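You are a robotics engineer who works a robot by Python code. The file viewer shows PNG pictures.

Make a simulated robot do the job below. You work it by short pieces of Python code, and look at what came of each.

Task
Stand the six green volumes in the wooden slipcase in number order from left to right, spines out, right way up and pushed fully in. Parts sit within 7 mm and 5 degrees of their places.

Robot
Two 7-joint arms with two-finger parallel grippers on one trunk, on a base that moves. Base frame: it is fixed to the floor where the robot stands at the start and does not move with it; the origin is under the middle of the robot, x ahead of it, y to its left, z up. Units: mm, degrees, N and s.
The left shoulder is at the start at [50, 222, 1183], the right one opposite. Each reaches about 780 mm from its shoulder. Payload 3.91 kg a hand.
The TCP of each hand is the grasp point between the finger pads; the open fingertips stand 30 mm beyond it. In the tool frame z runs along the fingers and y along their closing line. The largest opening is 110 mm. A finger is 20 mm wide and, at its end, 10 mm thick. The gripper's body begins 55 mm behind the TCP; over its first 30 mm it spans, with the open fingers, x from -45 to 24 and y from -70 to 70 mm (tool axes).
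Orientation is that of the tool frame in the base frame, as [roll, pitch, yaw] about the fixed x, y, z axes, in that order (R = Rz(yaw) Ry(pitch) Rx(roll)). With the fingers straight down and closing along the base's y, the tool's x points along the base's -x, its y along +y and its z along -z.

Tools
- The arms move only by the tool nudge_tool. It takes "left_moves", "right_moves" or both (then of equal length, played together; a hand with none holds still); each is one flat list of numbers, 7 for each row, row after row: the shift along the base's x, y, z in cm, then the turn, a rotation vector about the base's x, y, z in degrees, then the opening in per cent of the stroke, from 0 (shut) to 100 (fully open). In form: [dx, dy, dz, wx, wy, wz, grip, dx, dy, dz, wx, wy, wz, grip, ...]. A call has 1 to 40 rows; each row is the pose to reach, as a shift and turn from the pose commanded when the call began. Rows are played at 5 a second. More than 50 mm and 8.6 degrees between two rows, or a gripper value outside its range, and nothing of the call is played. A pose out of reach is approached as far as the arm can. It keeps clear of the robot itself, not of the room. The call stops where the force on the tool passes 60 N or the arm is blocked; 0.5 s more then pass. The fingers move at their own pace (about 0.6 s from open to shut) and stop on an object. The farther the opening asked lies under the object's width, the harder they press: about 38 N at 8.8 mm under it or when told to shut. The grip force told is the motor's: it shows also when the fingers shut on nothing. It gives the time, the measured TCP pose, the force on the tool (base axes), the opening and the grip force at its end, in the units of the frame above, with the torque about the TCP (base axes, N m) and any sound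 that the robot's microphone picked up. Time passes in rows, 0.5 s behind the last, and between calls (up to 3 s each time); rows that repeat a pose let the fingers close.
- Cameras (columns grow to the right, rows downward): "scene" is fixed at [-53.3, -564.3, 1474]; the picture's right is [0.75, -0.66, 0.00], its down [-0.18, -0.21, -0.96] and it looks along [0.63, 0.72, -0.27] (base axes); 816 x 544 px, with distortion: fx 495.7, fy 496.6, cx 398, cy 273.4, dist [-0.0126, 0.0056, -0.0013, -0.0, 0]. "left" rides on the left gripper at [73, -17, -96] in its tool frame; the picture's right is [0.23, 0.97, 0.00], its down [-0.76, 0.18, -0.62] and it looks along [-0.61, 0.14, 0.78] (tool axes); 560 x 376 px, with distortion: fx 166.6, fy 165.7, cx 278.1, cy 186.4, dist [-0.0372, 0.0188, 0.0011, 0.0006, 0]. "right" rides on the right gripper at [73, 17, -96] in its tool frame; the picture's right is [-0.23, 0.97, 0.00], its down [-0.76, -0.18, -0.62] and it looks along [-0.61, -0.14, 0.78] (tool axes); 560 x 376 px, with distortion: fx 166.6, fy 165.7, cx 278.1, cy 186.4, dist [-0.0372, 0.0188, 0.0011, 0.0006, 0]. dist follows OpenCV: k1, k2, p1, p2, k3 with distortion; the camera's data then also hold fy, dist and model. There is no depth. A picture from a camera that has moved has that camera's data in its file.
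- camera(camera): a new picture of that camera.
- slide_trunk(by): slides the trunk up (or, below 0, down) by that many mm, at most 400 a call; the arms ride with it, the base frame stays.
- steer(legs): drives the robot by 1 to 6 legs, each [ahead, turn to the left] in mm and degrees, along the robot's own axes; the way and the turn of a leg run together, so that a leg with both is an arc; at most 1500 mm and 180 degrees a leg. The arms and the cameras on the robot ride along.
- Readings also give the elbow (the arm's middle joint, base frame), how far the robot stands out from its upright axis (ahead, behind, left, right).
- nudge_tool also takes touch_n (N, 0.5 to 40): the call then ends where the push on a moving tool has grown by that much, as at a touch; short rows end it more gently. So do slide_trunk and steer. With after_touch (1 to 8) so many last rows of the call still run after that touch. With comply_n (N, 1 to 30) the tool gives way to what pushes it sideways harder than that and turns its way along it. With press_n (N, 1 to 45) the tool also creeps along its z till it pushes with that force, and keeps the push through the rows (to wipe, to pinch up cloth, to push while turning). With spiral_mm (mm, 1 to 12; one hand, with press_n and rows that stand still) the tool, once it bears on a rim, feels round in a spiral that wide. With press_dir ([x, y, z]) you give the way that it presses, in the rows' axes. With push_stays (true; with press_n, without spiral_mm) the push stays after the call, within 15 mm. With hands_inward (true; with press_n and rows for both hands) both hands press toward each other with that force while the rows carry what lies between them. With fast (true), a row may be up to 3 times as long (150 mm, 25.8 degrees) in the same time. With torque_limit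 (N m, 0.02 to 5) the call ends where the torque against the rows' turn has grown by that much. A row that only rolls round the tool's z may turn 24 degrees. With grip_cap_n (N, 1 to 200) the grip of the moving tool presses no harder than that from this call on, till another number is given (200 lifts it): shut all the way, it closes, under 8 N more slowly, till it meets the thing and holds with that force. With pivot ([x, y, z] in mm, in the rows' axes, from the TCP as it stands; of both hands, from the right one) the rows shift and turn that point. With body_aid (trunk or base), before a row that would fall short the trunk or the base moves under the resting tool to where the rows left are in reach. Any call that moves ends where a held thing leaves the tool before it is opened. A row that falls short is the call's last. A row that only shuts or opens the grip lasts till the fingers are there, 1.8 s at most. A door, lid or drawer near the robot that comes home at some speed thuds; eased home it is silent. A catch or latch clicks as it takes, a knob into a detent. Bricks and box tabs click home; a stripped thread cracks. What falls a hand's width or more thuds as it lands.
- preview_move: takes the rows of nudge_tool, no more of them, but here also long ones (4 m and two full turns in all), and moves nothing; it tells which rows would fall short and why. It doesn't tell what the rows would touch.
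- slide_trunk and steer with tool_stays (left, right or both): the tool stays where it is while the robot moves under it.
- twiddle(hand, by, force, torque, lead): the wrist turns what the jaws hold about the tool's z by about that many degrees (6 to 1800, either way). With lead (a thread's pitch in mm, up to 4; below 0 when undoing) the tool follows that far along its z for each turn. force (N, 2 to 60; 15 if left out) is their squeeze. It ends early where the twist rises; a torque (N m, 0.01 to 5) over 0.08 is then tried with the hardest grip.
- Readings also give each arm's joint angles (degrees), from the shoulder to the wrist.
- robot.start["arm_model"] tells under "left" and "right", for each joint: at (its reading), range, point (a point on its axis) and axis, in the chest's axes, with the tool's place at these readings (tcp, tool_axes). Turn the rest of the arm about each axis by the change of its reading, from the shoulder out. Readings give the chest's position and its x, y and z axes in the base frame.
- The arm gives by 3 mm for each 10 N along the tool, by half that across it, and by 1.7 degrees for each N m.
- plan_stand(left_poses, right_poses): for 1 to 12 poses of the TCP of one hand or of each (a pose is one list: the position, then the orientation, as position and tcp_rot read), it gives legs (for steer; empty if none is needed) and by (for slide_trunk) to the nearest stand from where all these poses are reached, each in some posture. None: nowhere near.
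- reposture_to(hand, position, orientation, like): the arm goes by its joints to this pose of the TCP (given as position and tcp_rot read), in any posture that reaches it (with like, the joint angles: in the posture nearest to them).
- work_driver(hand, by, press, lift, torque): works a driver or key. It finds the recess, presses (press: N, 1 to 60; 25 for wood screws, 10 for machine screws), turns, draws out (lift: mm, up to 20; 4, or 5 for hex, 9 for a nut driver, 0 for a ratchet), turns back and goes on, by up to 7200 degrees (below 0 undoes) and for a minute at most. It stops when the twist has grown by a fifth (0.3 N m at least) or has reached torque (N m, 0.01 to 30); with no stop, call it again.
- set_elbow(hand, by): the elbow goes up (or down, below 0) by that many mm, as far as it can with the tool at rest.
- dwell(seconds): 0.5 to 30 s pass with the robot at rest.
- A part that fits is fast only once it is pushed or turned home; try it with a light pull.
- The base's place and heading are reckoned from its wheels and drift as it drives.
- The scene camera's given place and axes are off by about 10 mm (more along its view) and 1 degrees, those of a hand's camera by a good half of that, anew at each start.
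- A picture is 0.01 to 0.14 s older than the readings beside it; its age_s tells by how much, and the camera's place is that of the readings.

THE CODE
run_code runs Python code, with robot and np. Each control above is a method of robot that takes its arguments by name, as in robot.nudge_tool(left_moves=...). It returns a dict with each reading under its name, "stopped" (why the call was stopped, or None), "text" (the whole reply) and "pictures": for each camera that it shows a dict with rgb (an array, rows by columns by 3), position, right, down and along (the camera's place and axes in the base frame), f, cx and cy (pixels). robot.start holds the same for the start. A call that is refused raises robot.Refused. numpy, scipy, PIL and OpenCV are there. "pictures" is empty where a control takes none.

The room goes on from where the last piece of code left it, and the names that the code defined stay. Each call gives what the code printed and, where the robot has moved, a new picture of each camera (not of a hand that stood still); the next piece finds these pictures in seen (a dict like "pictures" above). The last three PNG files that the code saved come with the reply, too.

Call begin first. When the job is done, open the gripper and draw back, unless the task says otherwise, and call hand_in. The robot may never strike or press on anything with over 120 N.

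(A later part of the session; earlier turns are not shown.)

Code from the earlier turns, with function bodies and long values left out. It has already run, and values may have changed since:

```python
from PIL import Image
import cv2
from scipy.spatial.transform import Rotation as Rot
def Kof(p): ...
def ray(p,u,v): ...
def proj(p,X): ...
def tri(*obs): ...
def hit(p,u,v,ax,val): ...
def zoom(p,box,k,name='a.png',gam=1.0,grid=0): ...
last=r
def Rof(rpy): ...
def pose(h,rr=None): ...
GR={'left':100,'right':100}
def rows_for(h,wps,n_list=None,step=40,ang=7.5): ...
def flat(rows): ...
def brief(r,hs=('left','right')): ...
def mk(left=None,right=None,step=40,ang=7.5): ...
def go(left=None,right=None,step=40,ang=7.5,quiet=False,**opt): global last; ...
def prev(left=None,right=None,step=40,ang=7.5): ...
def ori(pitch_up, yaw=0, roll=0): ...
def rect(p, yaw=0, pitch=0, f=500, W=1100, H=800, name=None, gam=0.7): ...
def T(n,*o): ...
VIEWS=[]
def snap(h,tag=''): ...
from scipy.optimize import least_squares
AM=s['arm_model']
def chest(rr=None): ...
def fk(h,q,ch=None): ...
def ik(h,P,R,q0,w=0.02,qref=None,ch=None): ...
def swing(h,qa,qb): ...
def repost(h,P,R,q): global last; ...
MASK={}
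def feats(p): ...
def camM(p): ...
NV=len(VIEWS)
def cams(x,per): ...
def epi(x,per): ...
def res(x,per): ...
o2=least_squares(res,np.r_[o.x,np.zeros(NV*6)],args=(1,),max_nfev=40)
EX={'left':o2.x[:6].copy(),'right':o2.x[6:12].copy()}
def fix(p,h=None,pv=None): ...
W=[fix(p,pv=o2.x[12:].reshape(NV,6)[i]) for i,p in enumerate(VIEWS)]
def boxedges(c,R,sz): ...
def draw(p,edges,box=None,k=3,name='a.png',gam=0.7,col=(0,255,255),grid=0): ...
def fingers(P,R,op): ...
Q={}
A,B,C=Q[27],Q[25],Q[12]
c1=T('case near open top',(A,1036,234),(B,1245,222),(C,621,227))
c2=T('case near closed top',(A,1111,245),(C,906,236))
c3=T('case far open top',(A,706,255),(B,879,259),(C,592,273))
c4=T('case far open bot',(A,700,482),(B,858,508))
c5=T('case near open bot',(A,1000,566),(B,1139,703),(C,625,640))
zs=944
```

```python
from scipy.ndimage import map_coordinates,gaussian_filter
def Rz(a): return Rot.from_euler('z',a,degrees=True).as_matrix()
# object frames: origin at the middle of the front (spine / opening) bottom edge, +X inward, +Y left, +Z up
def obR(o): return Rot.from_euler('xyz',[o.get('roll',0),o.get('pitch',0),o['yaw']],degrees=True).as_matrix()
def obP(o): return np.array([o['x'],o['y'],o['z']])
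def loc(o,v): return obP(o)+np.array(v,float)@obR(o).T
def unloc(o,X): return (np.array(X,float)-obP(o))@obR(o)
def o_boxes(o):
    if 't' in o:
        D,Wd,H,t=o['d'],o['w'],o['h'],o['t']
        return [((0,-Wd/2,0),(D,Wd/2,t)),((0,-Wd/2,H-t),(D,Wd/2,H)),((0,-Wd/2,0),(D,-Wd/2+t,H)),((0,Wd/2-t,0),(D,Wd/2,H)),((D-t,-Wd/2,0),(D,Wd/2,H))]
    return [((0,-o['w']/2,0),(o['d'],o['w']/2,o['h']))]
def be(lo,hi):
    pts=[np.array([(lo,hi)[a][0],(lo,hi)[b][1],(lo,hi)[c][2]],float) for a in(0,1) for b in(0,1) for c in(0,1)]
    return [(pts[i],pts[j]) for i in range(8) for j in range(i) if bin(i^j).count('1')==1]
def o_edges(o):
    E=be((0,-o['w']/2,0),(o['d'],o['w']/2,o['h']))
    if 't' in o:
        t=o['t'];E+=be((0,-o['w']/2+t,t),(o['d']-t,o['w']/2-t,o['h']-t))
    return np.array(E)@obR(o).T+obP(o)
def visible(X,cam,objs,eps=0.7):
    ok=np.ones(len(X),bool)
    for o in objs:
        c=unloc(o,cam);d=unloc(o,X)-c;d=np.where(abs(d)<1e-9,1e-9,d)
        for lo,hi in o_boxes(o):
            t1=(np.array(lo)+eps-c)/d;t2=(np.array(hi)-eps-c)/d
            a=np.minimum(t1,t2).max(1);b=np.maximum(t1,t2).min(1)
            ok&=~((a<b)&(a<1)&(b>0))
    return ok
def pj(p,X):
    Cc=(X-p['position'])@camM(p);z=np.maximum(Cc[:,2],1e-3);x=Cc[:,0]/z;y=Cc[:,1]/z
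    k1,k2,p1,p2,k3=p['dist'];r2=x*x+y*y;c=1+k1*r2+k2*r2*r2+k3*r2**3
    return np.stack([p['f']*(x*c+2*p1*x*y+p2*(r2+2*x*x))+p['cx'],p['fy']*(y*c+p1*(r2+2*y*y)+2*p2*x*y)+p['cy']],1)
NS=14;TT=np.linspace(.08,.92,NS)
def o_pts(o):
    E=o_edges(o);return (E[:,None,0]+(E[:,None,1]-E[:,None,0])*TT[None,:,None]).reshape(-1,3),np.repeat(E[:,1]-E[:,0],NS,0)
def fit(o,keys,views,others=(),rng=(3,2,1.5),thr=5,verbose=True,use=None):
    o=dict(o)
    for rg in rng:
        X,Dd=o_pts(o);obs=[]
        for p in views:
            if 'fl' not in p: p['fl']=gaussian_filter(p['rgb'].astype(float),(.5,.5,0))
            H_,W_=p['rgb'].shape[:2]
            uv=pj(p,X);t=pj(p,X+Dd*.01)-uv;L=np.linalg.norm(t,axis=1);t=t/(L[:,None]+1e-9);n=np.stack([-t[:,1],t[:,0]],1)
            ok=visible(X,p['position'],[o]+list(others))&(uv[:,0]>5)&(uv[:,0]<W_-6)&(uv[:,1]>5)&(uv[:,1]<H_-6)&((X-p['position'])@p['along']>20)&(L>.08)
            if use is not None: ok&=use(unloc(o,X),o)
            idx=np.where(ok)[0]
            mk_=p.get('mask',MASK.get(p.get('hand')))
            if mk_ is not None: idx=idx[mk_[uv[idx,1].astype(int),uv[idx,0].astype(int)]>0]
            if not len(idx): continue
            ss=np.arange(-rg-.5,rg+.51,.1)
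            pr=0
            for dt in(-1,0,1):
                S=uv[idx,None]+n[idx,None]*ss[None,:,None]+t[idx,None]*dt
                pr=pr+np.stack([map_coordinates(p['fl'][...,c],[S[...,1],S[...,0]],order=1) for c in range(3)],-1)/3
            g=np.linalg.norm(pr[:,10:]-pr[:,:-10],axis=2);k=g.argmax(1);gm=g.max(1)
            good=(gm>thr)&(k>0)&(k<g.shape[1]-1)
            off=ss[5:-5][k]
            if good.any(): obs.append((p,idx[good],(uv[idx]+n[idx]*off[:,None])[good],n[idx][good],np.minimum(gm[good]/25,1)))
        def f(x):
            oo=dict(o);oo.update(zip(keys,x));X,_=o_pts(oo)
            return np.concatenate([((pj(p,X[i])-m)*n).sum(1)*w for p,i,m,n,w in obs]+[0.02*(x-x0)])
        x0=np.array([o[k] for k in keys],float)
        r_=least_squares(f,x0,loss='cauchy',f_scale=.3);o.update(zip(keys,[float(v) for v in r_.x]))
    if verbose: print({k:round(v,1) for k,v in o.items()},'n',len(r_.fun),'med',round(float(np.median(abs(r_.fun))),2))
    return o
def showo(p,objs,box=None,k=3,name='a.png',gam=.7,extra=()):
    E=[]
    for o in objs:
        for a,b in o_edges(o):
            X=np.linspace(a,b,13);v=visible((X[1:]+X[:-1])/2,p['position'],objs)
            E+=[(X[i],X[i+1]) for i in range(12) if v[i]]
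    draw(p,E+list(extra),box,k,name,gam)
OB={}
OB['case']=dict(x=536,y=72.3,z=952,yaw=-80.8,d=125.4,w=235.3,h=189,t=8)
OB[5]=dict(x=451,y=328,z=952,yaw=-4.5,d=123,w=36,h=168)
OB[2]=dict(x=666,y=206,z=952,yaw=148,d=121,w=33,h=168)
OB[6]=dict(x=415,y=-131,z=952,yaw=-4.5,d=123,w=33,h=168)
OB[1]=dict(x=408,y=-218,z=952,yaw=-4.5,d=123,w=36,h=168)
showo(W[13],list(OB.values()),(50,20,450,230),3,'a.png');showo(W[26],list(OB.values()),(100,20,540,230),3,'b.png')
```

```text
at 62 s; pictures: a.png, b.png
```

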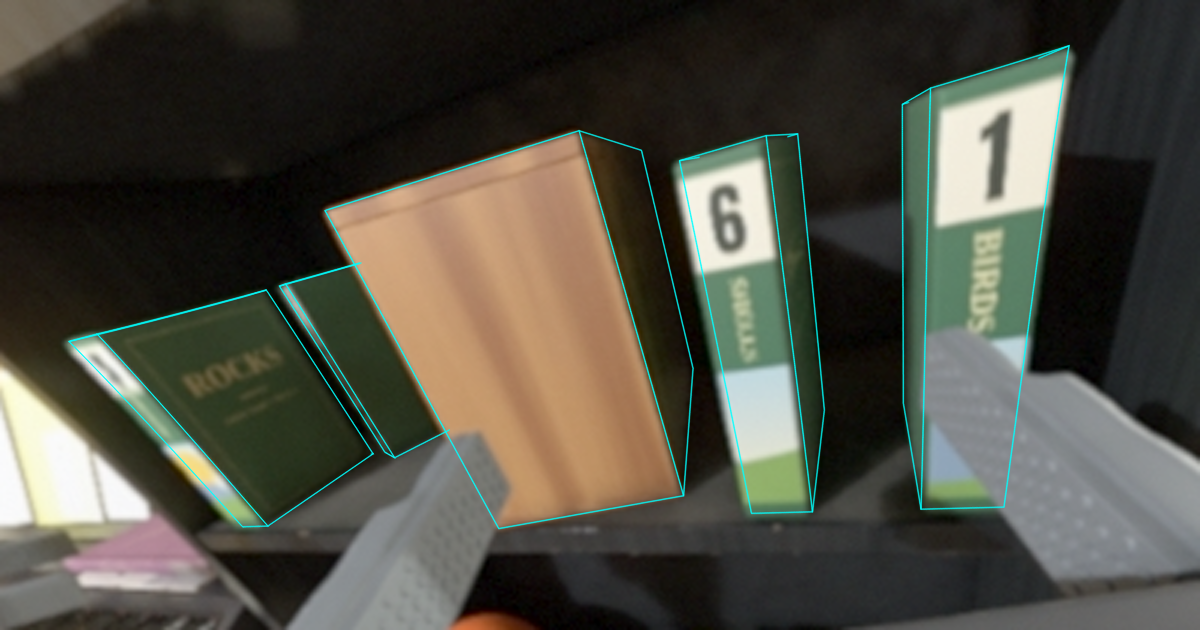

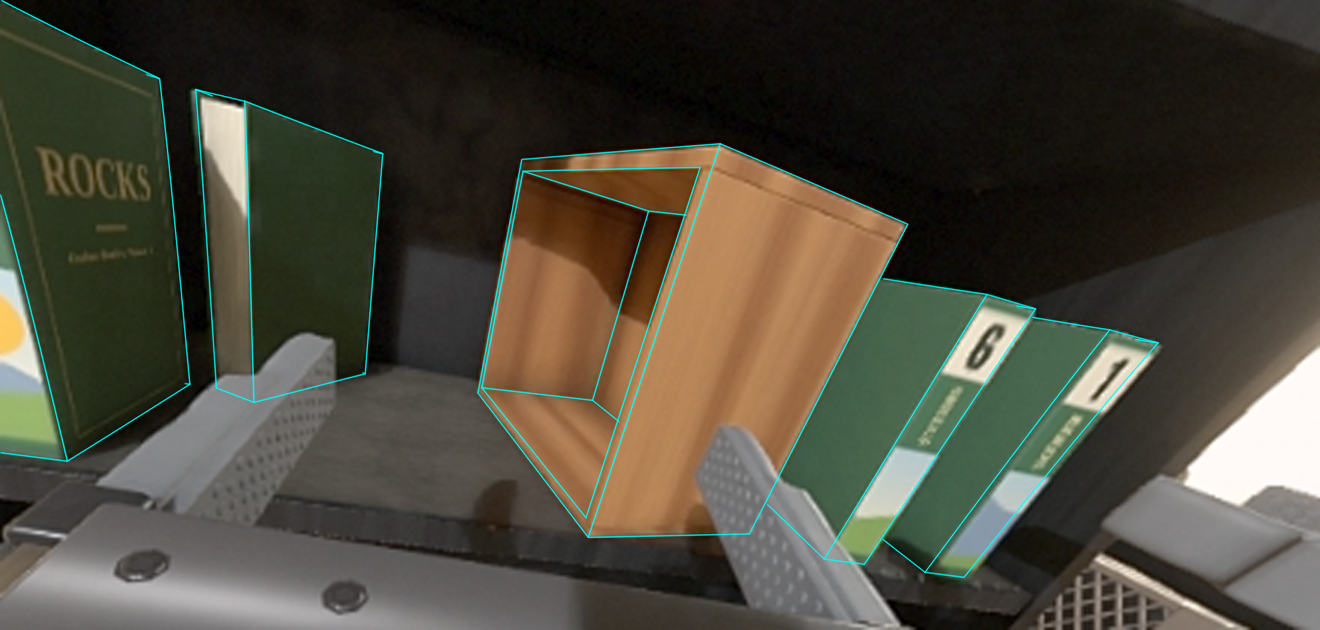

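```python
def oth(k): return [v for kk,v in OB.items() if kk!=k]
OB['case']=fit(OB['case'],['x','y','z','yaw','d','w','h','t'],W,oth('case'),rng=(2,1.5,1.2))
print(fit(OB['case'],['x','y','z','yaw','pitch','roll','d','w','h','t'],W,oth('case'),rng=(1.5,1.2)) if OB['case'].update(pitch=0,roll=0) is None else 0)
for k in(5,2,6,1):
    OB[k]=fit(OB[k],['x','y','z','yaw','d','w','h'],W,oth(k),rng=(2,1.5,1.2))
```

```text
{'x': 534.6, 'y': 72.8, 'z': 953.2, 'yaw': -80.7, 'd': 124.9, 'w': 234.8, 'h': 187.4, 't': 7.5} n 2811 med 0.23
{'x': 534.3, 'y': 73.0, 'z': 952.9, 'yaw': -80.7, 'd': 124.9, 'w': 234.7, 'h': 187.4, 't': 7.4, 'pitch': 0.1, 'roll': -0.3} n 2817 med 0.2
{'x': 534.2527485415073, 'y': 72.96806619729412, 'z': 952.919505317952, 'yaw': -80.70388957099495, 'd': 124.94737846825024, 'w': 234.7369832730336, 'h': 187.4315107212645, 't': 7.356436363762579, 'pitch': 0.08653572673093492, 'roll': -0.25948852931112615}
{'x': 449.3, 'y': 329.0, 'z': 953.1, 'yaw': -4.9, 'd': 121.6, 'w': 36.7, 'h': 167.0} n 1788 med 0.21
{'x': 665.0, 'y': 205.4, 'z': 954.5, 'yaw': 147.6, 'd': 119.8, 'w': 31.0, 'h': 165.5} n 1814 med 0.2
{'x': 412.8, 'y': -129.2, 'z': 951.7, 'yaw': -4.1, 'd': 120.7, 'w': 33.8, 'h': 167.8} n 1442 med 0.2
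{'x': 405.6, 'y': -219.2, 'z': 951.9, 'yaw': -4.2, 'd': 122.2, 'w': 34.5, 'h': 167.6} n 994 med 0.2
at 62 s; pictures: none, as the robot has not moved
```

```python
def look(h,tag=''): 
    p=fix(snap(h,tag));return p
U=[]
for w in [([290,-160,1210],ori(10,5,180)),([290,-170,1330],ori(10,5,180)),([300,-40,1330],ori(5,0,180)),([300,30,1260],ori(15,-10,180))]:
    r=go(right=[w],quiet=True);U.append(look('right'));print(r['stopped'],U[-1]['tcp'],r['right_joint angles'],r['right_elbow'])
Q['u1']=rect(U[1],0,-15,500,1300,900,'a.png');Q['u3']=rect(U[3],-10,0,500,1300,900,'b.png');Q['u0']=rect(U[0],0,-10,500,1300,900,'c.png')
```

```text
None [ 290.8 -161.  1214.4] [76.8, 54.5, -75.3, 135.2, -10.6, -72.6, -95.5] [34.6, -456.1, 1142.8]
None [ 291.5 -167.5 1326.9] [92.2, 52.4, -65.5, 130.1, 13.5, -73.5, -106.9] [43.0, -450.1, 1194.9]
None [ 298.   -41.3 1329.2] [100.7, 21.8, -72.6, 115.5, 11.6, -96.2, -105.1] [124.2, -316.8, 1232.3]
None [ 297.9   30.8 1261.1] [96.4, 3.8, -88.6, 103.6, -9.4, -108.7, -95.2] [145.1, -223.3, 1208.0]
at 66 s; pictures: scene, right, a.png, b.png, c.png
```

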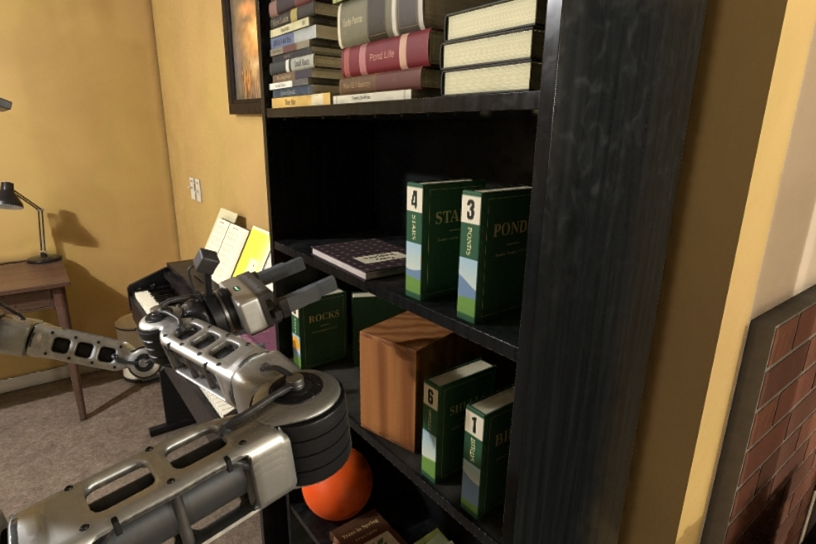

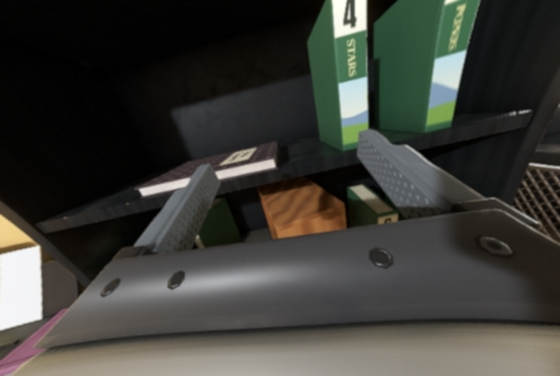

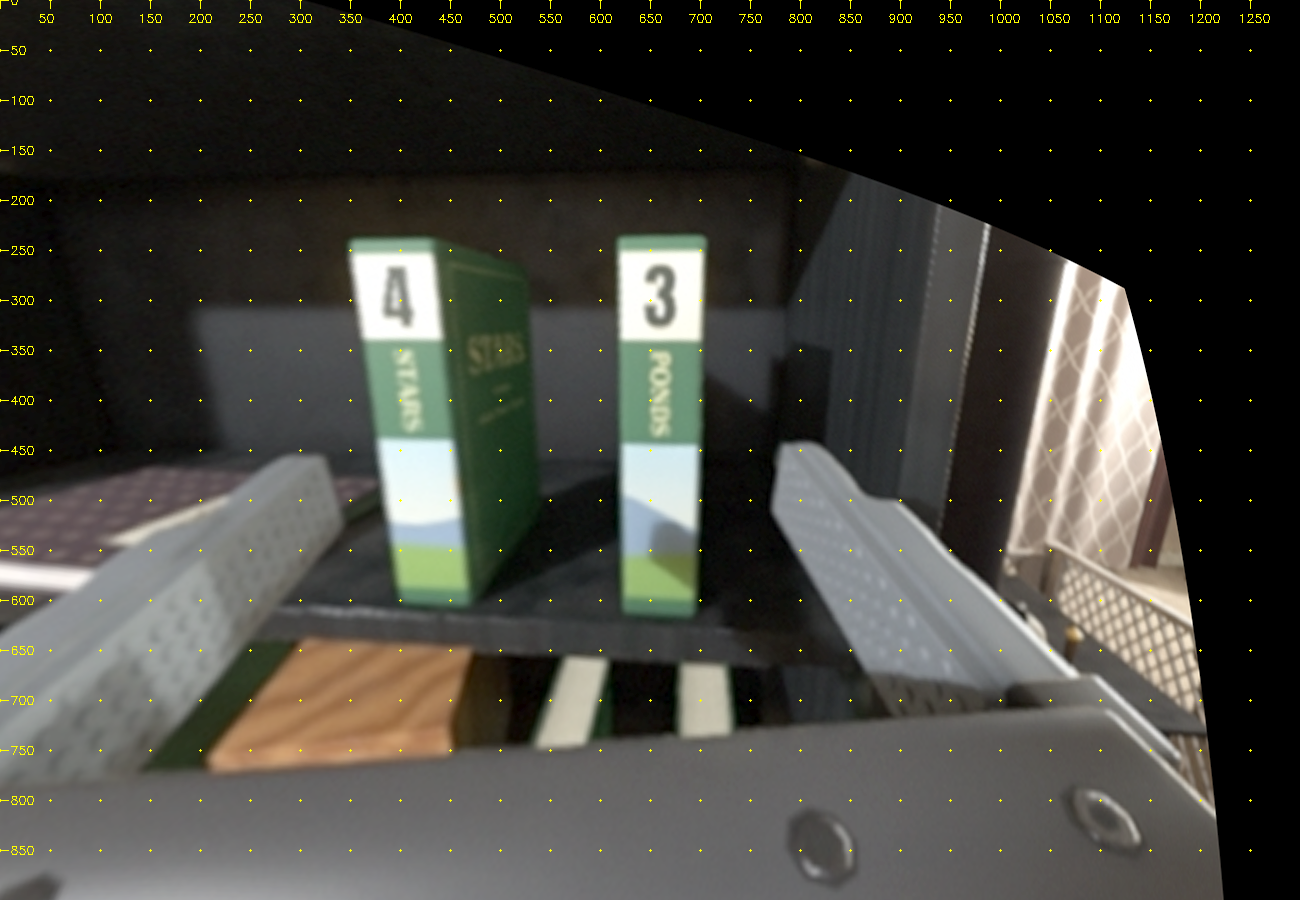

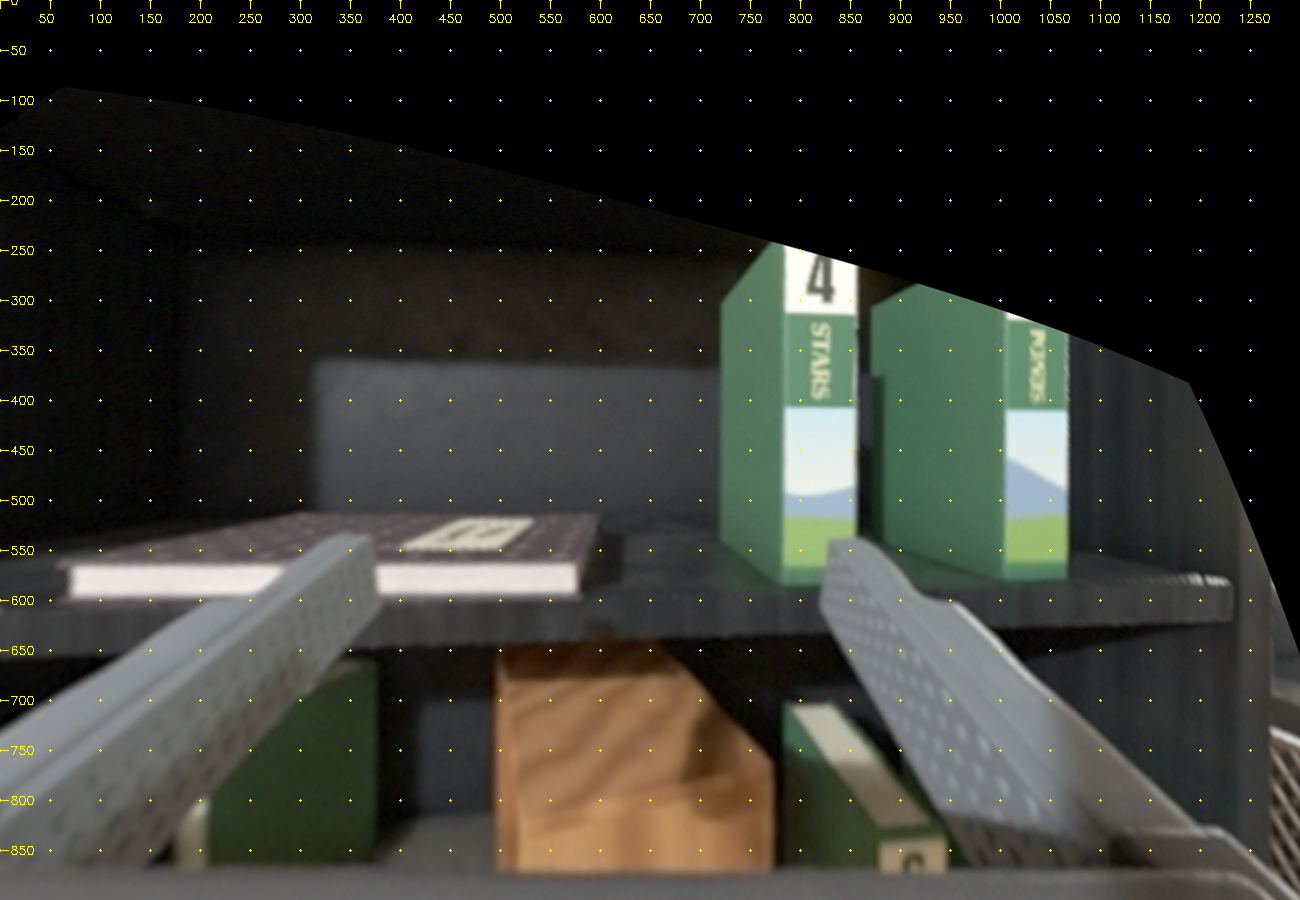

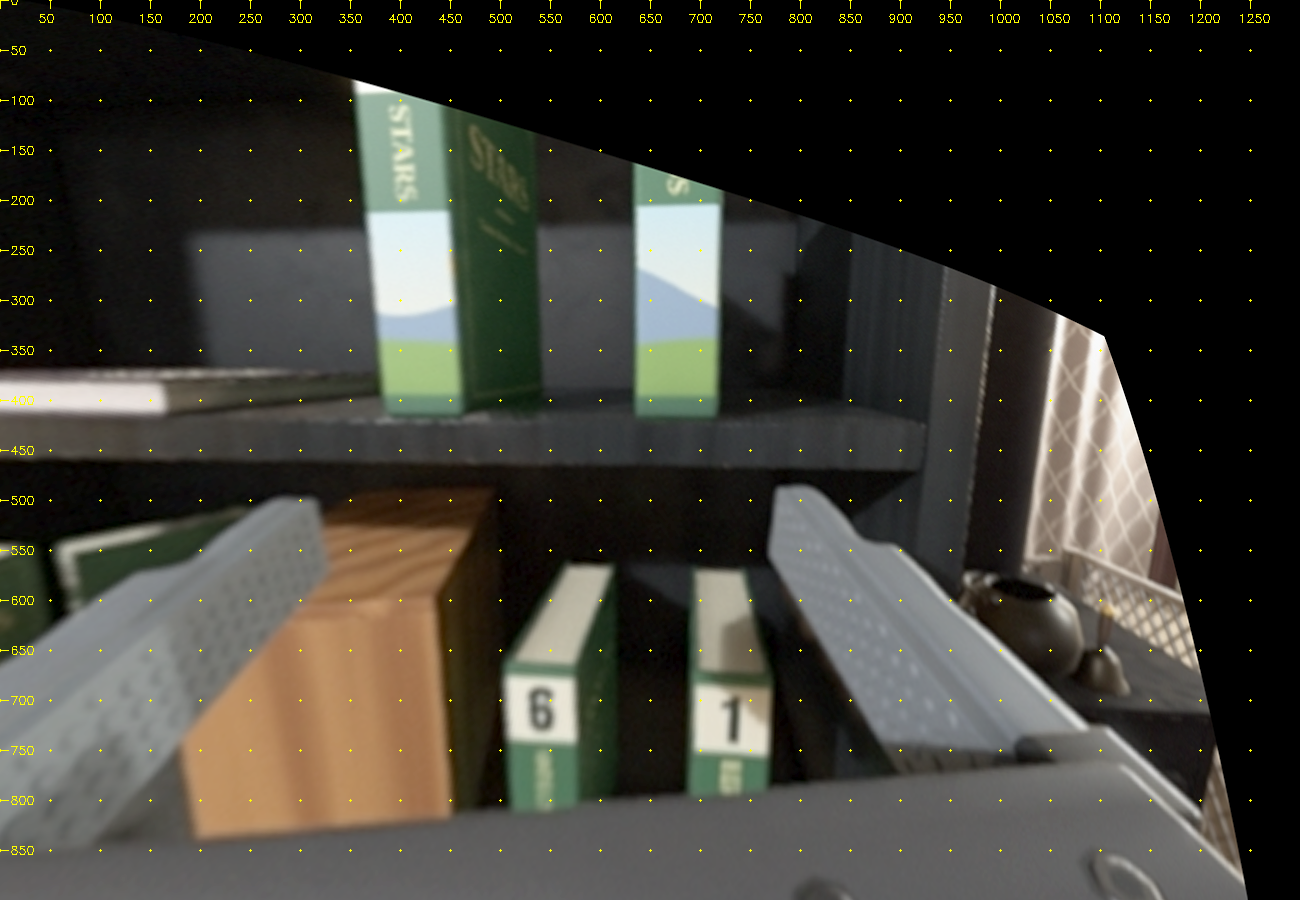

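```python
A,B,C=Q['u1'],Q['u3'],Q['u0']
a=T('4 BL',(A,396,604),(B,783,585),(C,382,416));b=T('4 BR',(A,471,606),(B,855,582),(C,462,415))
c=T('3 BL',(A,622,613),(B,1003,580),(C,636,416));d=T('3 BR',(A,696,616),(B,1068,578),(C,717,416))
T('shelf right top',(B,1229,582),(C,924,424));T('shelf right bottom',(B,1229,620),(C,920,470))
OB[4]=dict(x=(a[0]+b[0])/2,y=(a[1]+b[1])/2,z=a[2],yaw=-4.5,d=121,w=34,h=167)
OB[3]=dict(x=(c[0]+d[0])/2,y=(c[1]+d[1])/2,z=c[2],yaw=-4.5,d=121,w=34,h=167)
for k in(4,3): OB[k]=fit(OB[k],['x','y','z','yaw','d','w','h'],U,oth(k),rng=(2,1.5,1.2))
A,B,C=Q[27],Q[25],Q[12]
for n,q,u,v in [('front',B,520,678),('front',B,1000,697),('front',C,350,627),('front',C,800,645),('front',C,1280,671),('front',A,1260,505),('back',B,750,490),('back',B,850,491),('back',C,550,471),('back',A,650,473),('leftwall',B,330,672),('leftwall',B,440,575)]:
    print(n,hit(q,u,v,2,953))
# left wall front edges: intersect vertical planes
def vline(*obs):
    A_=[];b_=[]
    for q,u,v in obs:
        o_,d_=ray(q,u,v);n=np.array([-d_[1],d_[0]]);n/=np.linalg.norm(n);A_.append(n);b_.append(n@o_[:2])
    return np.linalg.lstsq(np.array(A_),np.array(b_),rcond=None)[0]
print('left wall outer',vline((A,150,400),(B,252,400)),'inner',vline((A,222,400),(B,288,400)))
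A,B,C=Q['u1'],Q['u3'],Q['u0']
print('right wall inner',vline((A,925,350),(B,1237,600)),'outer',vline((A,970,350),(B,1268,650)))
```

```text
4 BL [ 413.9  -64.2 1237.4] [0.9, 1.0, 0.3]
4 BR [ 412.7 -100.1 1237.5] [0.6, 1.0, 0.8]
3 BL [ 406.4 -174.3 1237.4] [0.8, 1.6, 1.1]
3 BR [ 403.6 -208.4 1237.7] [0.7, 1.7, 1.1]
shelf right top [ 388.8 -285.5 1235.7] [1.5, 1.5]
shelf right bottom [ 389.1 -285.9 1217.3] [1.8, 1.8]
{'x': 414.0, 'y': -82.4, 'z': 1238.9, 'yaw': -4.5, 'd': 122.2, 'w': 34.4, 'h': 164.9} n 241 med 0.2
{'x': 405.3, 'y': -191.2, 'z': 1238.8, 'yaw': -1.3, 'd': 108.6, 'w': 33.0, 'h': 164.6} n 167 med 0.19
front [436.1 311.1 953. ]
front [423.3 106.  953. ]
front [428.2 195.4 953. ]
front [413.7 -30.8 953. ]
front [ 395.4 -240.7  953. ]
front [ 383.  -247.9  953. ]
back [693.4 168.  953. ]
back [690.8  83.2 953. ]
back [694.9 144.5 953. ]
back [691.8 119.4 953. ]
leftwall [440.5 397.4 953. ]
leftwall [535.2 380.  953. ]
left wall outer [450.5 417.9] inner [447.9 401.4]
right wall inner [ 388.5 -289.8] outer [ 386. -305.]
at 66 s; pictures: none, as the robot has not moved
```

```python
CASE0=dict(OB['case'])
BC=dict(x=415,y=0,z=0,yaw=-4.7)
print(unloc(BC,[447.9,401.4,0]),unloc(BC,[388.5,-288,0]),unloc(BC,[692,120,0]))
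ENV={'shelf':((0,-290,933),(266,403,953)),'upper':((0,-290,1217),(266,403,1237)),'top':((0,-290,1495),(266,403,1520)),'lwall':((-3,402,0),(266,420,2000)),'rwall':((-3,-307,0),(266,-289,2000)),'back':((266,-307,0),(280,420,2000))}
def gridpts(lo,hi,st=8):
    ax=[np.linspace(a,b,max(2,int(np.ceil((b-a)/st))+1)) for a,b in zip(lo,hi)]
    G=np.stack(np.meshgrid(*ax,indexing='ij'),-1).reshape(-1,3)
    return G[((G==lo)|(G==hi)).any(1)]
def handpts(h,op):
    sg=-1 if h=='left' else 1
    d={'tipA':gridpts((-10,op/2,0),(10,op/2+10,30),5),'tipB':gridpts((-10,-op/2-10,0),(10,-op/2,30),5),
       'fingA':gridpts((-13,op/2,-55),(13,op/2+20,0),6),'fingB':gridpts((-13,-op/2-20,-55),(13,-op/2,0),6),
       'body':gridpts((-45,-72,-135),(30,72,-55)),'cam':gridpts((30,sg*17-28,-135),(100,sg*17+28,-78)),'wrist':gridpts((-45,-45,-235),(45,45,-135))}
    return d
def bdist(X,lo,hi):
    q=np.maximum(np.array(lo)-X,X-np.array(hi));return (np.linalg.norm(np.maximum(q,0),axis=1)+np.minimum(q.max(1),0)).min()
def clear_pts(parts,skip=(),objs=None):
    out=[]
    for n,X in parts.items():
        L=unloc(BC,X)
        for e,(lo,hi) in ENV.items():
            if e not in skip: out.append((bdist(L,lo,hi),n,e))
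        for k,o in (objs or OB).items():
            if k in skip: continue
            L2=unloc(o,X);out.append((min(bdist(L2,lo,hi) for lo,hi in o_boxes(o)),n,k))
    return sorted(out,key=lambda t:t[0])
def clear(h,P,R,op=110,skip=(),n=3,objs=None):
    return [(round(float(a),1),b,c) for a,b,c in clear_pts({k:R.apply(v)+P for k,v in handpts(h,op).items()},skip,objs)[:n]]
def oclear(o,skip,n=3):
    return [(round(float(a),1),c) for a,b,c in clear_pts({'o':loc(o,gridpts((0,-o['w']/2,0),(o['d'],o['w']/2,o['h'])))},skip)[:n]]
def case_at(cx,cy,yaw):
    o=dict(CASE0);o['yaw']=yaw;o['x']=cx-o['d']/2*np.cos(np.radians(yaw));o['y']=cy-o['d']/2*np.sin(np.radians(yaw));return o
C0=loc(CASE0,[CASE0['d']/2,0,0]);print('centre',C0)
GP=[15,-113.7,90]
path=[(C0[0],C0[1],-80.7),(540,25,-68),(535,38,-55),(527,45,-40),(515,45,-25),(500,45,-13),(490,45,-4.7)]
q=np.array(last['left_joint angles'])
for c in path:
    o=case_at(*c);P=loc(o,GP);R=ori(0,c[2],180);q,e=ik('left',P,R,q)
    print(c,P,oclear(o,('case','shelf')),clear('left',P,R,8,('case',),2),q,round(e,1))
```

```text
[ -0.1 402.7   0. ] [  -2.8 -289.2    0. ] [266.2 142.3   0. ]
centre [544.7  11.2 953.2]
(np.float64(544.7373882214508), np.float64(11.225681711970466), -80.7) [ 424.9   39.7 1043.2] [(8.6, 'back'), (44.6, 6), (76.4, 'upper')] [(35.9, 'wrist', 5), (45.2, 'body', 'shelf')] [  88.8   18.7 -126.    43.7 -139.5  -64.1   61.8] 0.1
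(540, 25, -68) [ 416.8   26.4 1043.2] [(10.6, 'back'), (38.3, 6), (72.5, 2)] [(45.2, 'body', 'shelf'), (49.7, 'wrist', 'shelf')] [  90.3   27.4 -119.2   66.5 -131.5  -40.3   46.7] 0.0
(535, 38, -55) [ 414.7   11.6 1043.2] [(19.3, 'back'), (36.1, 6), (63.1, 2)] [(45.2, 'body', 'shelf'), (69.6, 'wrist', 'shelf')] [  78.1   32.6  -96.7   79.5 -121.2  -15.9   22.6] 0.0
(527, 45, -40) [ 417.6  -11.6 1043.2] [(33.3, 6), (39.3, 'back'), (69.3, 2)] [(45.2, 'body', 'shelf'), (71.8, 'tipA', 6)] [  46.6   20.   -50.8   86.4 -159.7   15.2   26. ] 0.0
(515, 45, -25) [ 424.   -38.  1043.2] [(32.2, 6), (70.7, 'back'), (76.1, 2)] [(47.5, 'body', 'shelf'), (51.1, 'tipA', 6)] [  26.5  -21.    -9.4   84.8 -162.    27.5  -30.2] 6.5
(500, 45, -13) [ 428.2  -55.1 1043.2] [(37.5, 6), (76.4, 'upper'), (76.9, 2)] [(34.4, 'fingA', 6), (39.6, 'tipA', 6)] [  26.8  -21.   -11.3   78.8 -162.    15.2  -30.6] 39.3
(490, 45, -4.7) [ 433.4  -64.4 1043.2] [(44.4, 6), (76.4, 'upper'), (80.8, 2)] [(25.2, 'fingA', 6), (34.9, 'tipA', 6)] [  28.   -21.   -12.1   73.6 -162.     6.6  -31.3] 61.1
at 66 s; pictures: none, as the robot has not moved
```

```python
def yawR(y): return ori(0,y,180)
Rg=yawR(CASE0['yaw'])
pre1=loc(CASE0,[-60,-190,95]);pre2=loc(CASE0,[-60,-113.7,90]);pg=loc(CASE0,GP)
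print(pre1,pre2,pg)
wps=[([330,200,1050],yawR(-50)),(pre1,Rg),(pre2,Rg),(pg,Rg)]+[(loc(case_at(*c),GP),yawR(c[2])) for c in path[1:]]
for w in wps[:4]: print(clear('left',np.array(w[0]),w[1],50))
go(right=[([280,-120,1200],ori(0,10,180)),([270,-260,1100],ori(0,25,180))])
prev(left=wps,step=100,ang=20)
```

```text
[ 337.4  101.3 1048.2] [ 412.7  113.6 1043.2] [ 424.9   39.6 1043.2]
[(100.5, 'body', 5), (102.7, 'body', 'shelf'), (103.0, 'tipB', 'shelf')]
[(48.1, 'tipB', 'case'), (58.0, 'body', 'shelf'), (66.1, 'fingB', 'case')]
[(21.4, 'wrist', 5), (36.7, 'tipB', 'case'), (36.8, 'tipA', 'case')]
[(21.1, 'tipB', 'case'), (21.1, 'fingB', 'case'), (21.3, 'tipA', 'case')]
t 68.7 stopped: None
  right [271.1, -262.1, 1100.0] [158.2, -89.5, 46.8] F [-0.2, -0.1, 0.8] T [0.02, 0.01, -0.02] open 109.9 0.0 
    q [68.7, 87.4, -85.2, 129.5, -43.2, -21.2, -56.5] elb [-119.0, -520.1, 1166.9]
  > right joints allow a turn about the tool's z of: [230.0, -120.0]
every row is in reach
at 69 s; pictures: scene, right
```

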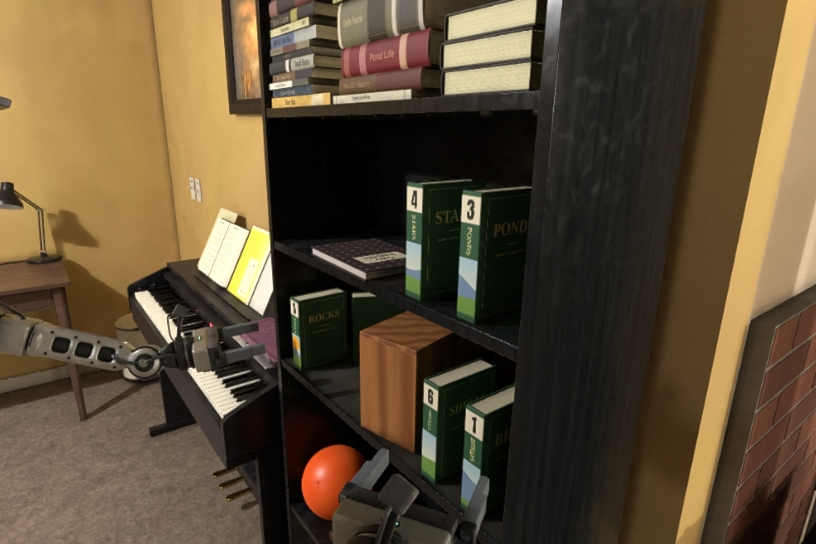

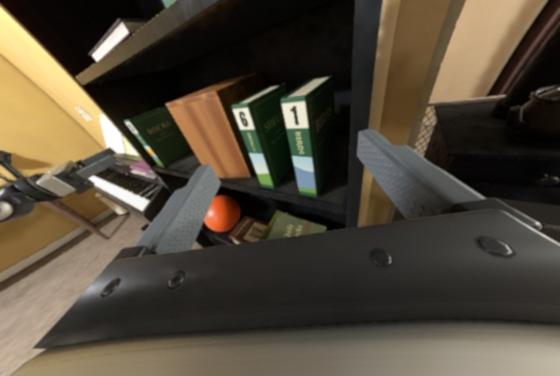

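```python
def err(h,P,R):
    p,Q_=pose(h);return P-p,(R*Q_.inv()).as_rotvec(degrees=True)
def settle(h,P,R,tol=.7,atol=.25,n=3,**opt):
    for i in range(n):
        e,a=err(h,P,R)
        if np.linalg.norm(e)<tol and np.linalg.norm(a)<atol: break
        r=go(**{h:[(P,R)]},quiet=True,**opt)
        if r['stopped']: print(r['stopped']);break
    print('  settle',h,*err(h,P,R),'F',last[h+'_wrist_force'],'T',last[h+'_torque'])
pre1=loc(CASE0,[-42,-190,92]);pre2=loc(CASE0,[-42,-113.7,90])
r=go(left=[([330,200,1050],yawR(-50),45),(pre1,Rg,45)])
pl=look('left')
r=go(left=[(pre2,Rg,45)],step=20,touch_n=8)
settle('left',pre2,Rg)
pl2=look('left');pr=look('right')
showo(pl2,[CASE0],(100,0,460,240),3,'a.png')
```

```text
t 71.9 stopped: None
  left [341.6, 81.4, 1043.9] [-165.2, -89.8, -95.2] F [0.2, 0.5, 0.3] T [0.0, 0.0, -0.02] open 49.0 0.0 
    q [89.4, 41.8, -116.2, 78.2, -150.8, -50.3, 55.2] elb [84.3, 404.5, 1169.4]
  > left joints allow a turn about the tool's z of: [230.0, -130.0]
t 75.3 stopped: None
  left [415.7, 97.8, 1043.3] [-178.4, -89.9, -82.0] F [0.0, -0.1, -0.1] T [0.02, 0.02, 0.02] open 49.0 0.1 
    q [85.7, 27.5, -116.9, 46.0, -151.3, -66.5, 64.7] elb [123.0, 340.6, 1152.5]
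  > left joints allow a turn about the tool's z of: [240.0, -110.0]
  settle left [-0.3 -0.5 -0.4] [-0.1 -0.  -0.4] F [-0.4, -0.2, 0.4] T [0.0, -0.01, -0.02]
at 78 s; pictures: scene, left, a.png
```

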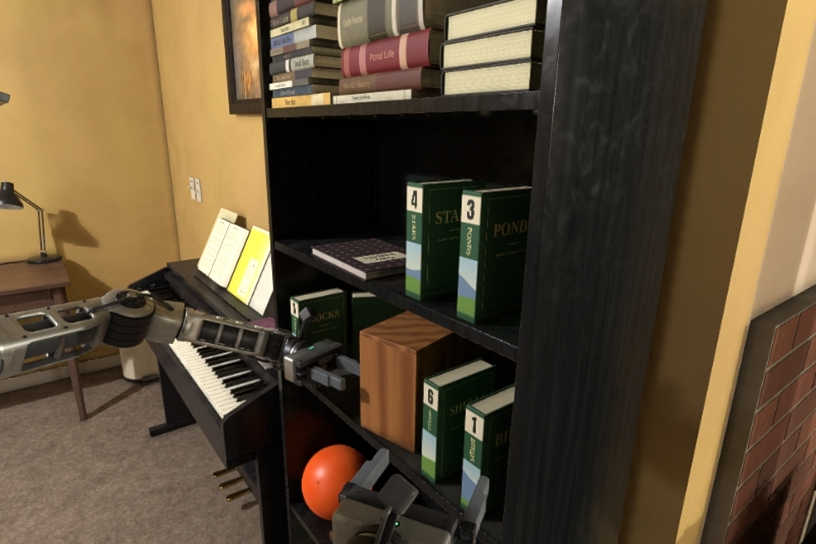

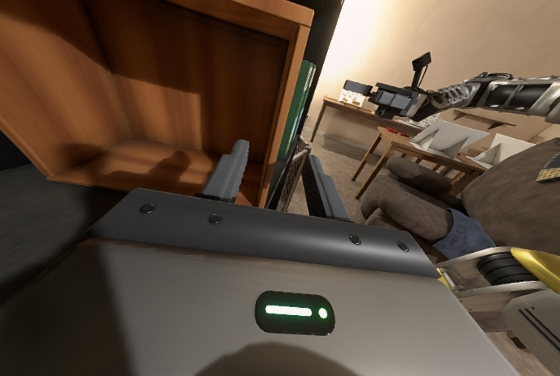

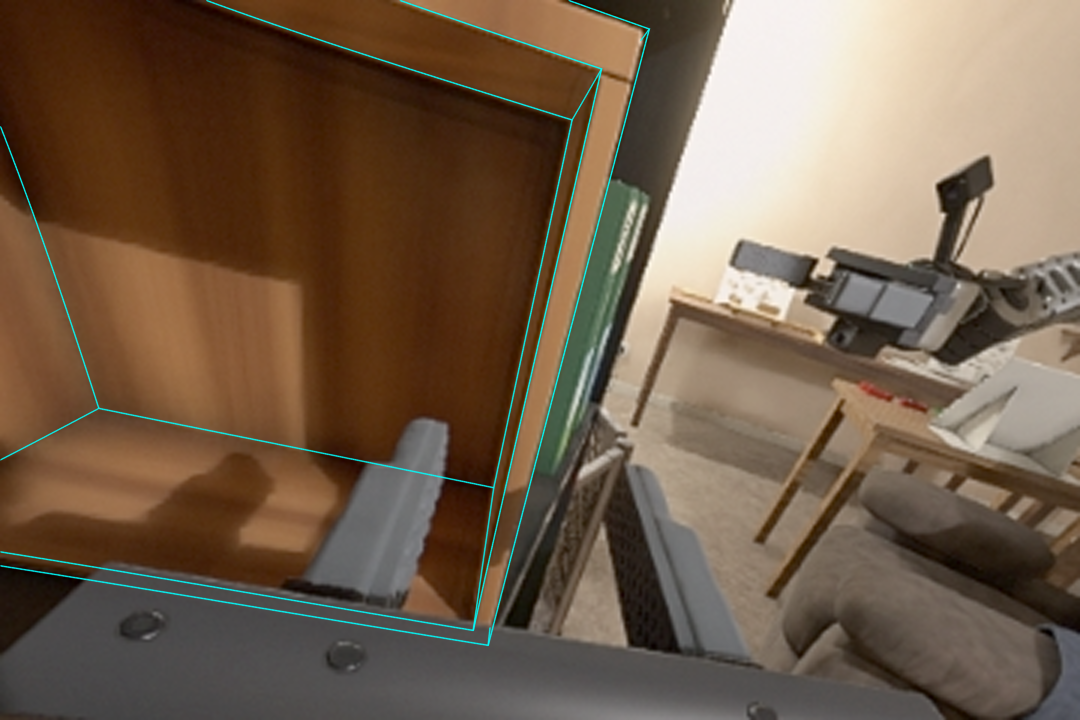

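```python
r=go(left=[(pg,Rg,45)],step=15,touch_n=5)
r=go(left=[(pg,Rg,20)],quiet=True)
settle('left',pg,Rg)
def grip(h,g,n=3,**opt):
    global last
    r=robot.nudge_tool(**{h+'_moves':[0,0,0,0,0,0,float(g)]*n},**opt);last=r;GR[h]=g;brief(r,[h]);return r
r=grip('left',0,4)
```

```text
t 80.3 stopped: None
  left [425.4, 36.4, 1043.5] [-173.2, -89.9, -87.8] F [0.5, 0.0, -0.2] T [-0.02, -0.02, 0.0] open 49.0 0.0 
    q [87.1, 18.6, -121.5, 42.4, -144.4, -63.5, 63.7] elb [137.6, 298.5, 1151.7]
  > left joints allow a turn about the tool's z of: [240.0, -110.0]
  settle left [0.4 0.2 0.3] [-0.  -0.  -0.4] F [-0.3, 0.7, 0.4] T [0.0, 0.01, -0.01]
t 83.8 stopped: None
  left [424.6, 40.3, 1043.0] [177.0, -90.0, -77.7] F [2.3, 1.4, 1.2] T [-0.01, 0.0, 0.04] open 7.9 38.3 
    q [87.2, 19.3, -121.5, 43.1, -144.4, -63.3, 63.5] elb [137.5, 300.6, 1151.8]
  > left joints allow a turn about the tool's z of: [240.0, -110.0]
at 84 s; pictures: scene, left
```

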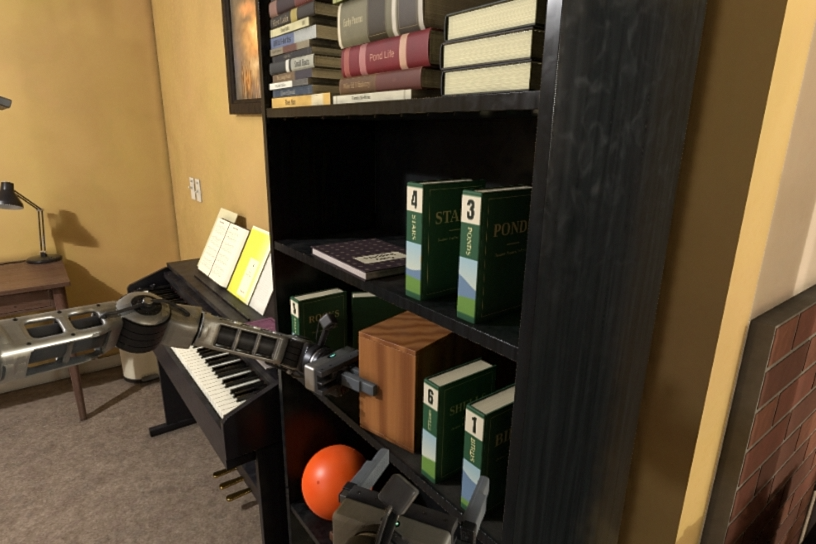

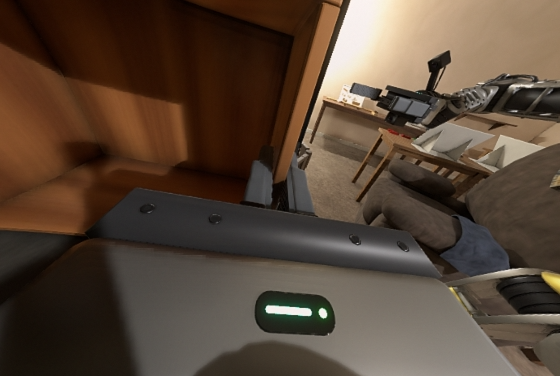

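```python
c=(538,22,-73)
r=go(left=[(loc(case_at(*c),GP),yawR(c[2]))],step=5,ang=2,touch_n=14)
```

```text
t 85.0 stopped: None
  left [415.0, 32.9, 1043.6] [103.7, -90.0, 2.3] F [2.1, 0.0, 0.6] T [0.16, 0.2, -0.31] open 8.0 38.2 
    q [89.0, 25.8, -118.6, 59.5, -140.5, -48.5, 55.4] elb [128.0, 334.2, 1161.6]
  > left joints allow a turn about the tool's z of: [230.0, -120.0]
at 85 s; pictures: scene, left
```

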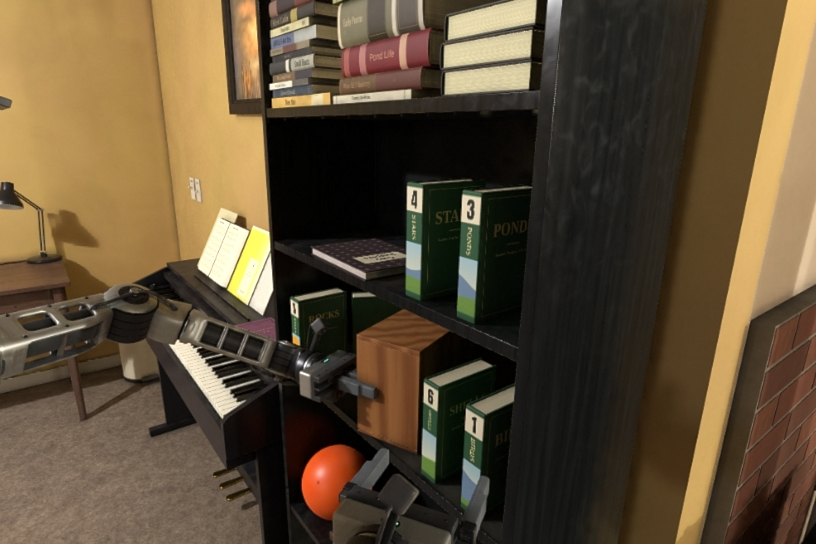

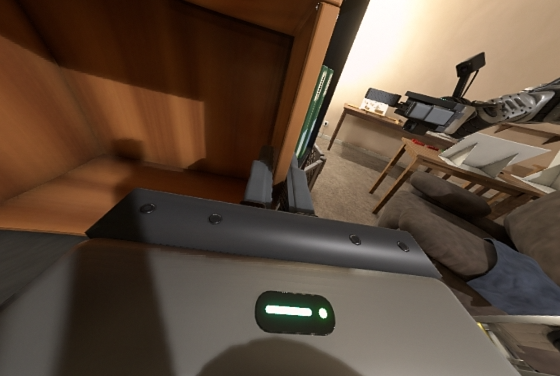

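```python
wps=[(loc(case_at(*c),GP),yawR(c[2])) for c in [(536,34,-60),(527,45,-40)]]
r=go(left=wps,step=6,ang=2,touch_n=14)
```

```text
t 89.0 stopped: None
  left [416.8, -10.6, 1045.0] [-5.2, -89.6, 145.6] F [-2.0, -3.1, 1.3] T [-0.3, -0.31, -0.36] open 8.0 38.1 
    q [40.8, 14.9, -41.0, 86.5, -146.9, 18.3, 4.0] elb [49.8, 283.9, 965.8]
  > left joints allow a turn about the tool's z of: [200.0, -130.0]
at 89 s; pictures: scene, left
```

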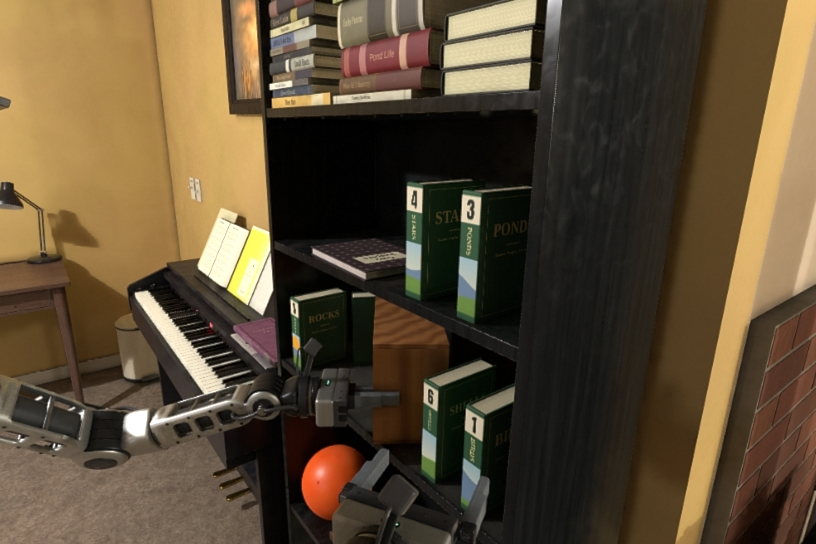

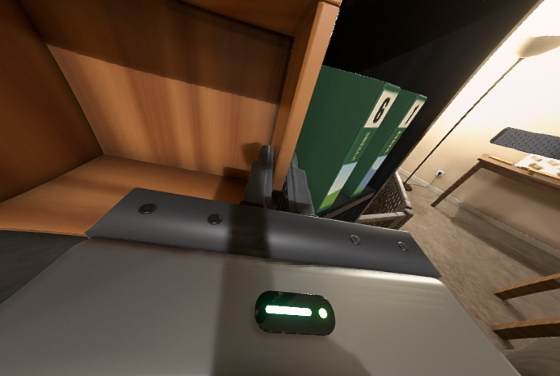

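```python
wps=[(loc(case_at(*c),GP),yawR(c[2])) for c in path[4:]]
prev(left=wps,step=6,ang=2)
P,R=pose('left');q0=np.array(last['left_joint angles'])
for c in [(527,45,-40)]+path[4:]:
    P=loc(case_at(*c),GP);R=yawR(c[2])
    print(c)
    for q1 in(20,40,60,75,90,105):
        qq=q0.copy();qq[0]=q1
        lo,hi=np.array(AM['left']['range']).T
        def f(q):
            p,Q_,_=fk('left',q);return np.r_[p-P,(Q_*R.inv()).as_rotvec(degrees=True)*3,q[0]-q1]
        o_=least_squares(f,[q1,20,-q1,86,-147,40,0]);print('   ',o_.x,round(o_.cost,1),fk('left',o_.x)[2][3])
```

```text
left hand would fall short: row 8, 9, 10, 11, 12, 13, 14, 15, 16, 17, 18, 19 (row 8: joint 5 at its end (1 is at the shoulder); short by 7.0 mm and 3.0 degrees; another posture of the arm reaches the last pose; with body_aid the robot looks for a place from which the rows are in reach)
(527, 45, -40)
    [  28.1  -19.1    0.    86.5 -136.4   44.3  -53.3] 35.4 [  0.7 123.5 938. ]
    [  40.    13.6  -39.1   86.  -143.2   19.4   -1.4] 0.0 [ 51.  277.9 962.7]
    [  60.    26.6  -71.9   86.  -201.3   15.1   84.4] 0.0 [  92.4  336.5 1044.8]
    [  75.    28.3  -93.7   86.  -221.8   22.8  121.2] 0.0 [ 113.4  343.6 1105.2]
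    [  90.    24.8 -115.9   86.  -226.4   32.9  143.3] 0.0 [ 129.2  328.2 1167.9]
    [ 105.    13.4 -141.1   86.  -223.    46.2  164.2] 0.0 [ 137.6  276.7 1237.3]
(515, 45, -25)
    [  25.2  -31.3    0.    85.2 -161.9   29.9  -44.2] 14.3 [-23.6  66.3 954.8]
    [  40.     5.3  -43.3   85.  -196.1   29.2   44. ] 0.0 [ 53.5 234.  958. ]
    [  60.    17.4  -73.8   85.  -204.8   38.    84.8] 0.0 [ 105.   290.8 1036.7]
    [  75.    18.9  -94.7   85.  -204.5   44.3  105.2] 0.0 [ 129.1  297.3 1100.5]
    [  90.    14.9 -115.9   85.  -201.2   50.3  124.5] 0.0 [ 143.4  279.  1167.9]
    [ 105.     3.3 -139.7   85.  -194.3   56.3  147.5] 0.0 [ 142.5  224.2 1239. ]
(500, 45, -13)
    [  24.8  -39.     0.    79.8 -196.5   17.7  -19.2] 12.2 [-35.   33.6 974.8]
    [  40.    -3.7  -44.    79.6 -217.4   40.    56.9] 0.0 [ 52.1 187.1 959.1]
    [  60.     8.4  -74.3   79.6 -208.1   53.3   84.8] 0.0 [ 111.2  244.2 1032.7]
    [  75.     9.7  -95.2   79.6 -199.3   59.5  101.7] 0.0 [ 137.2  250.5 1098.1]
    [  90.     5.5 -116.4   79.6 -188.9   63.4  119.3] 0.0 [ 148.9  230.5 1167.7]
    [ 105.    -6.5 -140.3   79.6 -175.2   64.2  141.4] 0.0 [ 138.8  173.6 1237.9]
(490, 45, -4.7)
    [  26.8  -42.    -0.    73.3 -244.9   15.5   26.1] 25.2 [-32.6  21.7 988.1]
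    [  40.   -11.6  -41.5   72.7 -230.2   45.3   62. ] 0.0 [ 47.7 147.8 964.9]
    [  60.     1.3  -73.6   72.7 -210.9   61.4   85.1] 0.0 [ 111.7  207.5 1032.5]
    [  75.     2.8  -95.3   72.7 -196.8   67.7  100.8] 0.0 [ 138.4  214.2 1097.7]
    [  90.    -1.7 -117.5   72.7 -181.3   70.3  117.9] 0.0 [ 147.7  193.3 1167.4]
    [ 105.   -14.4 -143.    72.7 -161.9   67.3  139.3] 0.0 [ 130.1  134.4 1235. ]
at 89 s; pictures: scene
```

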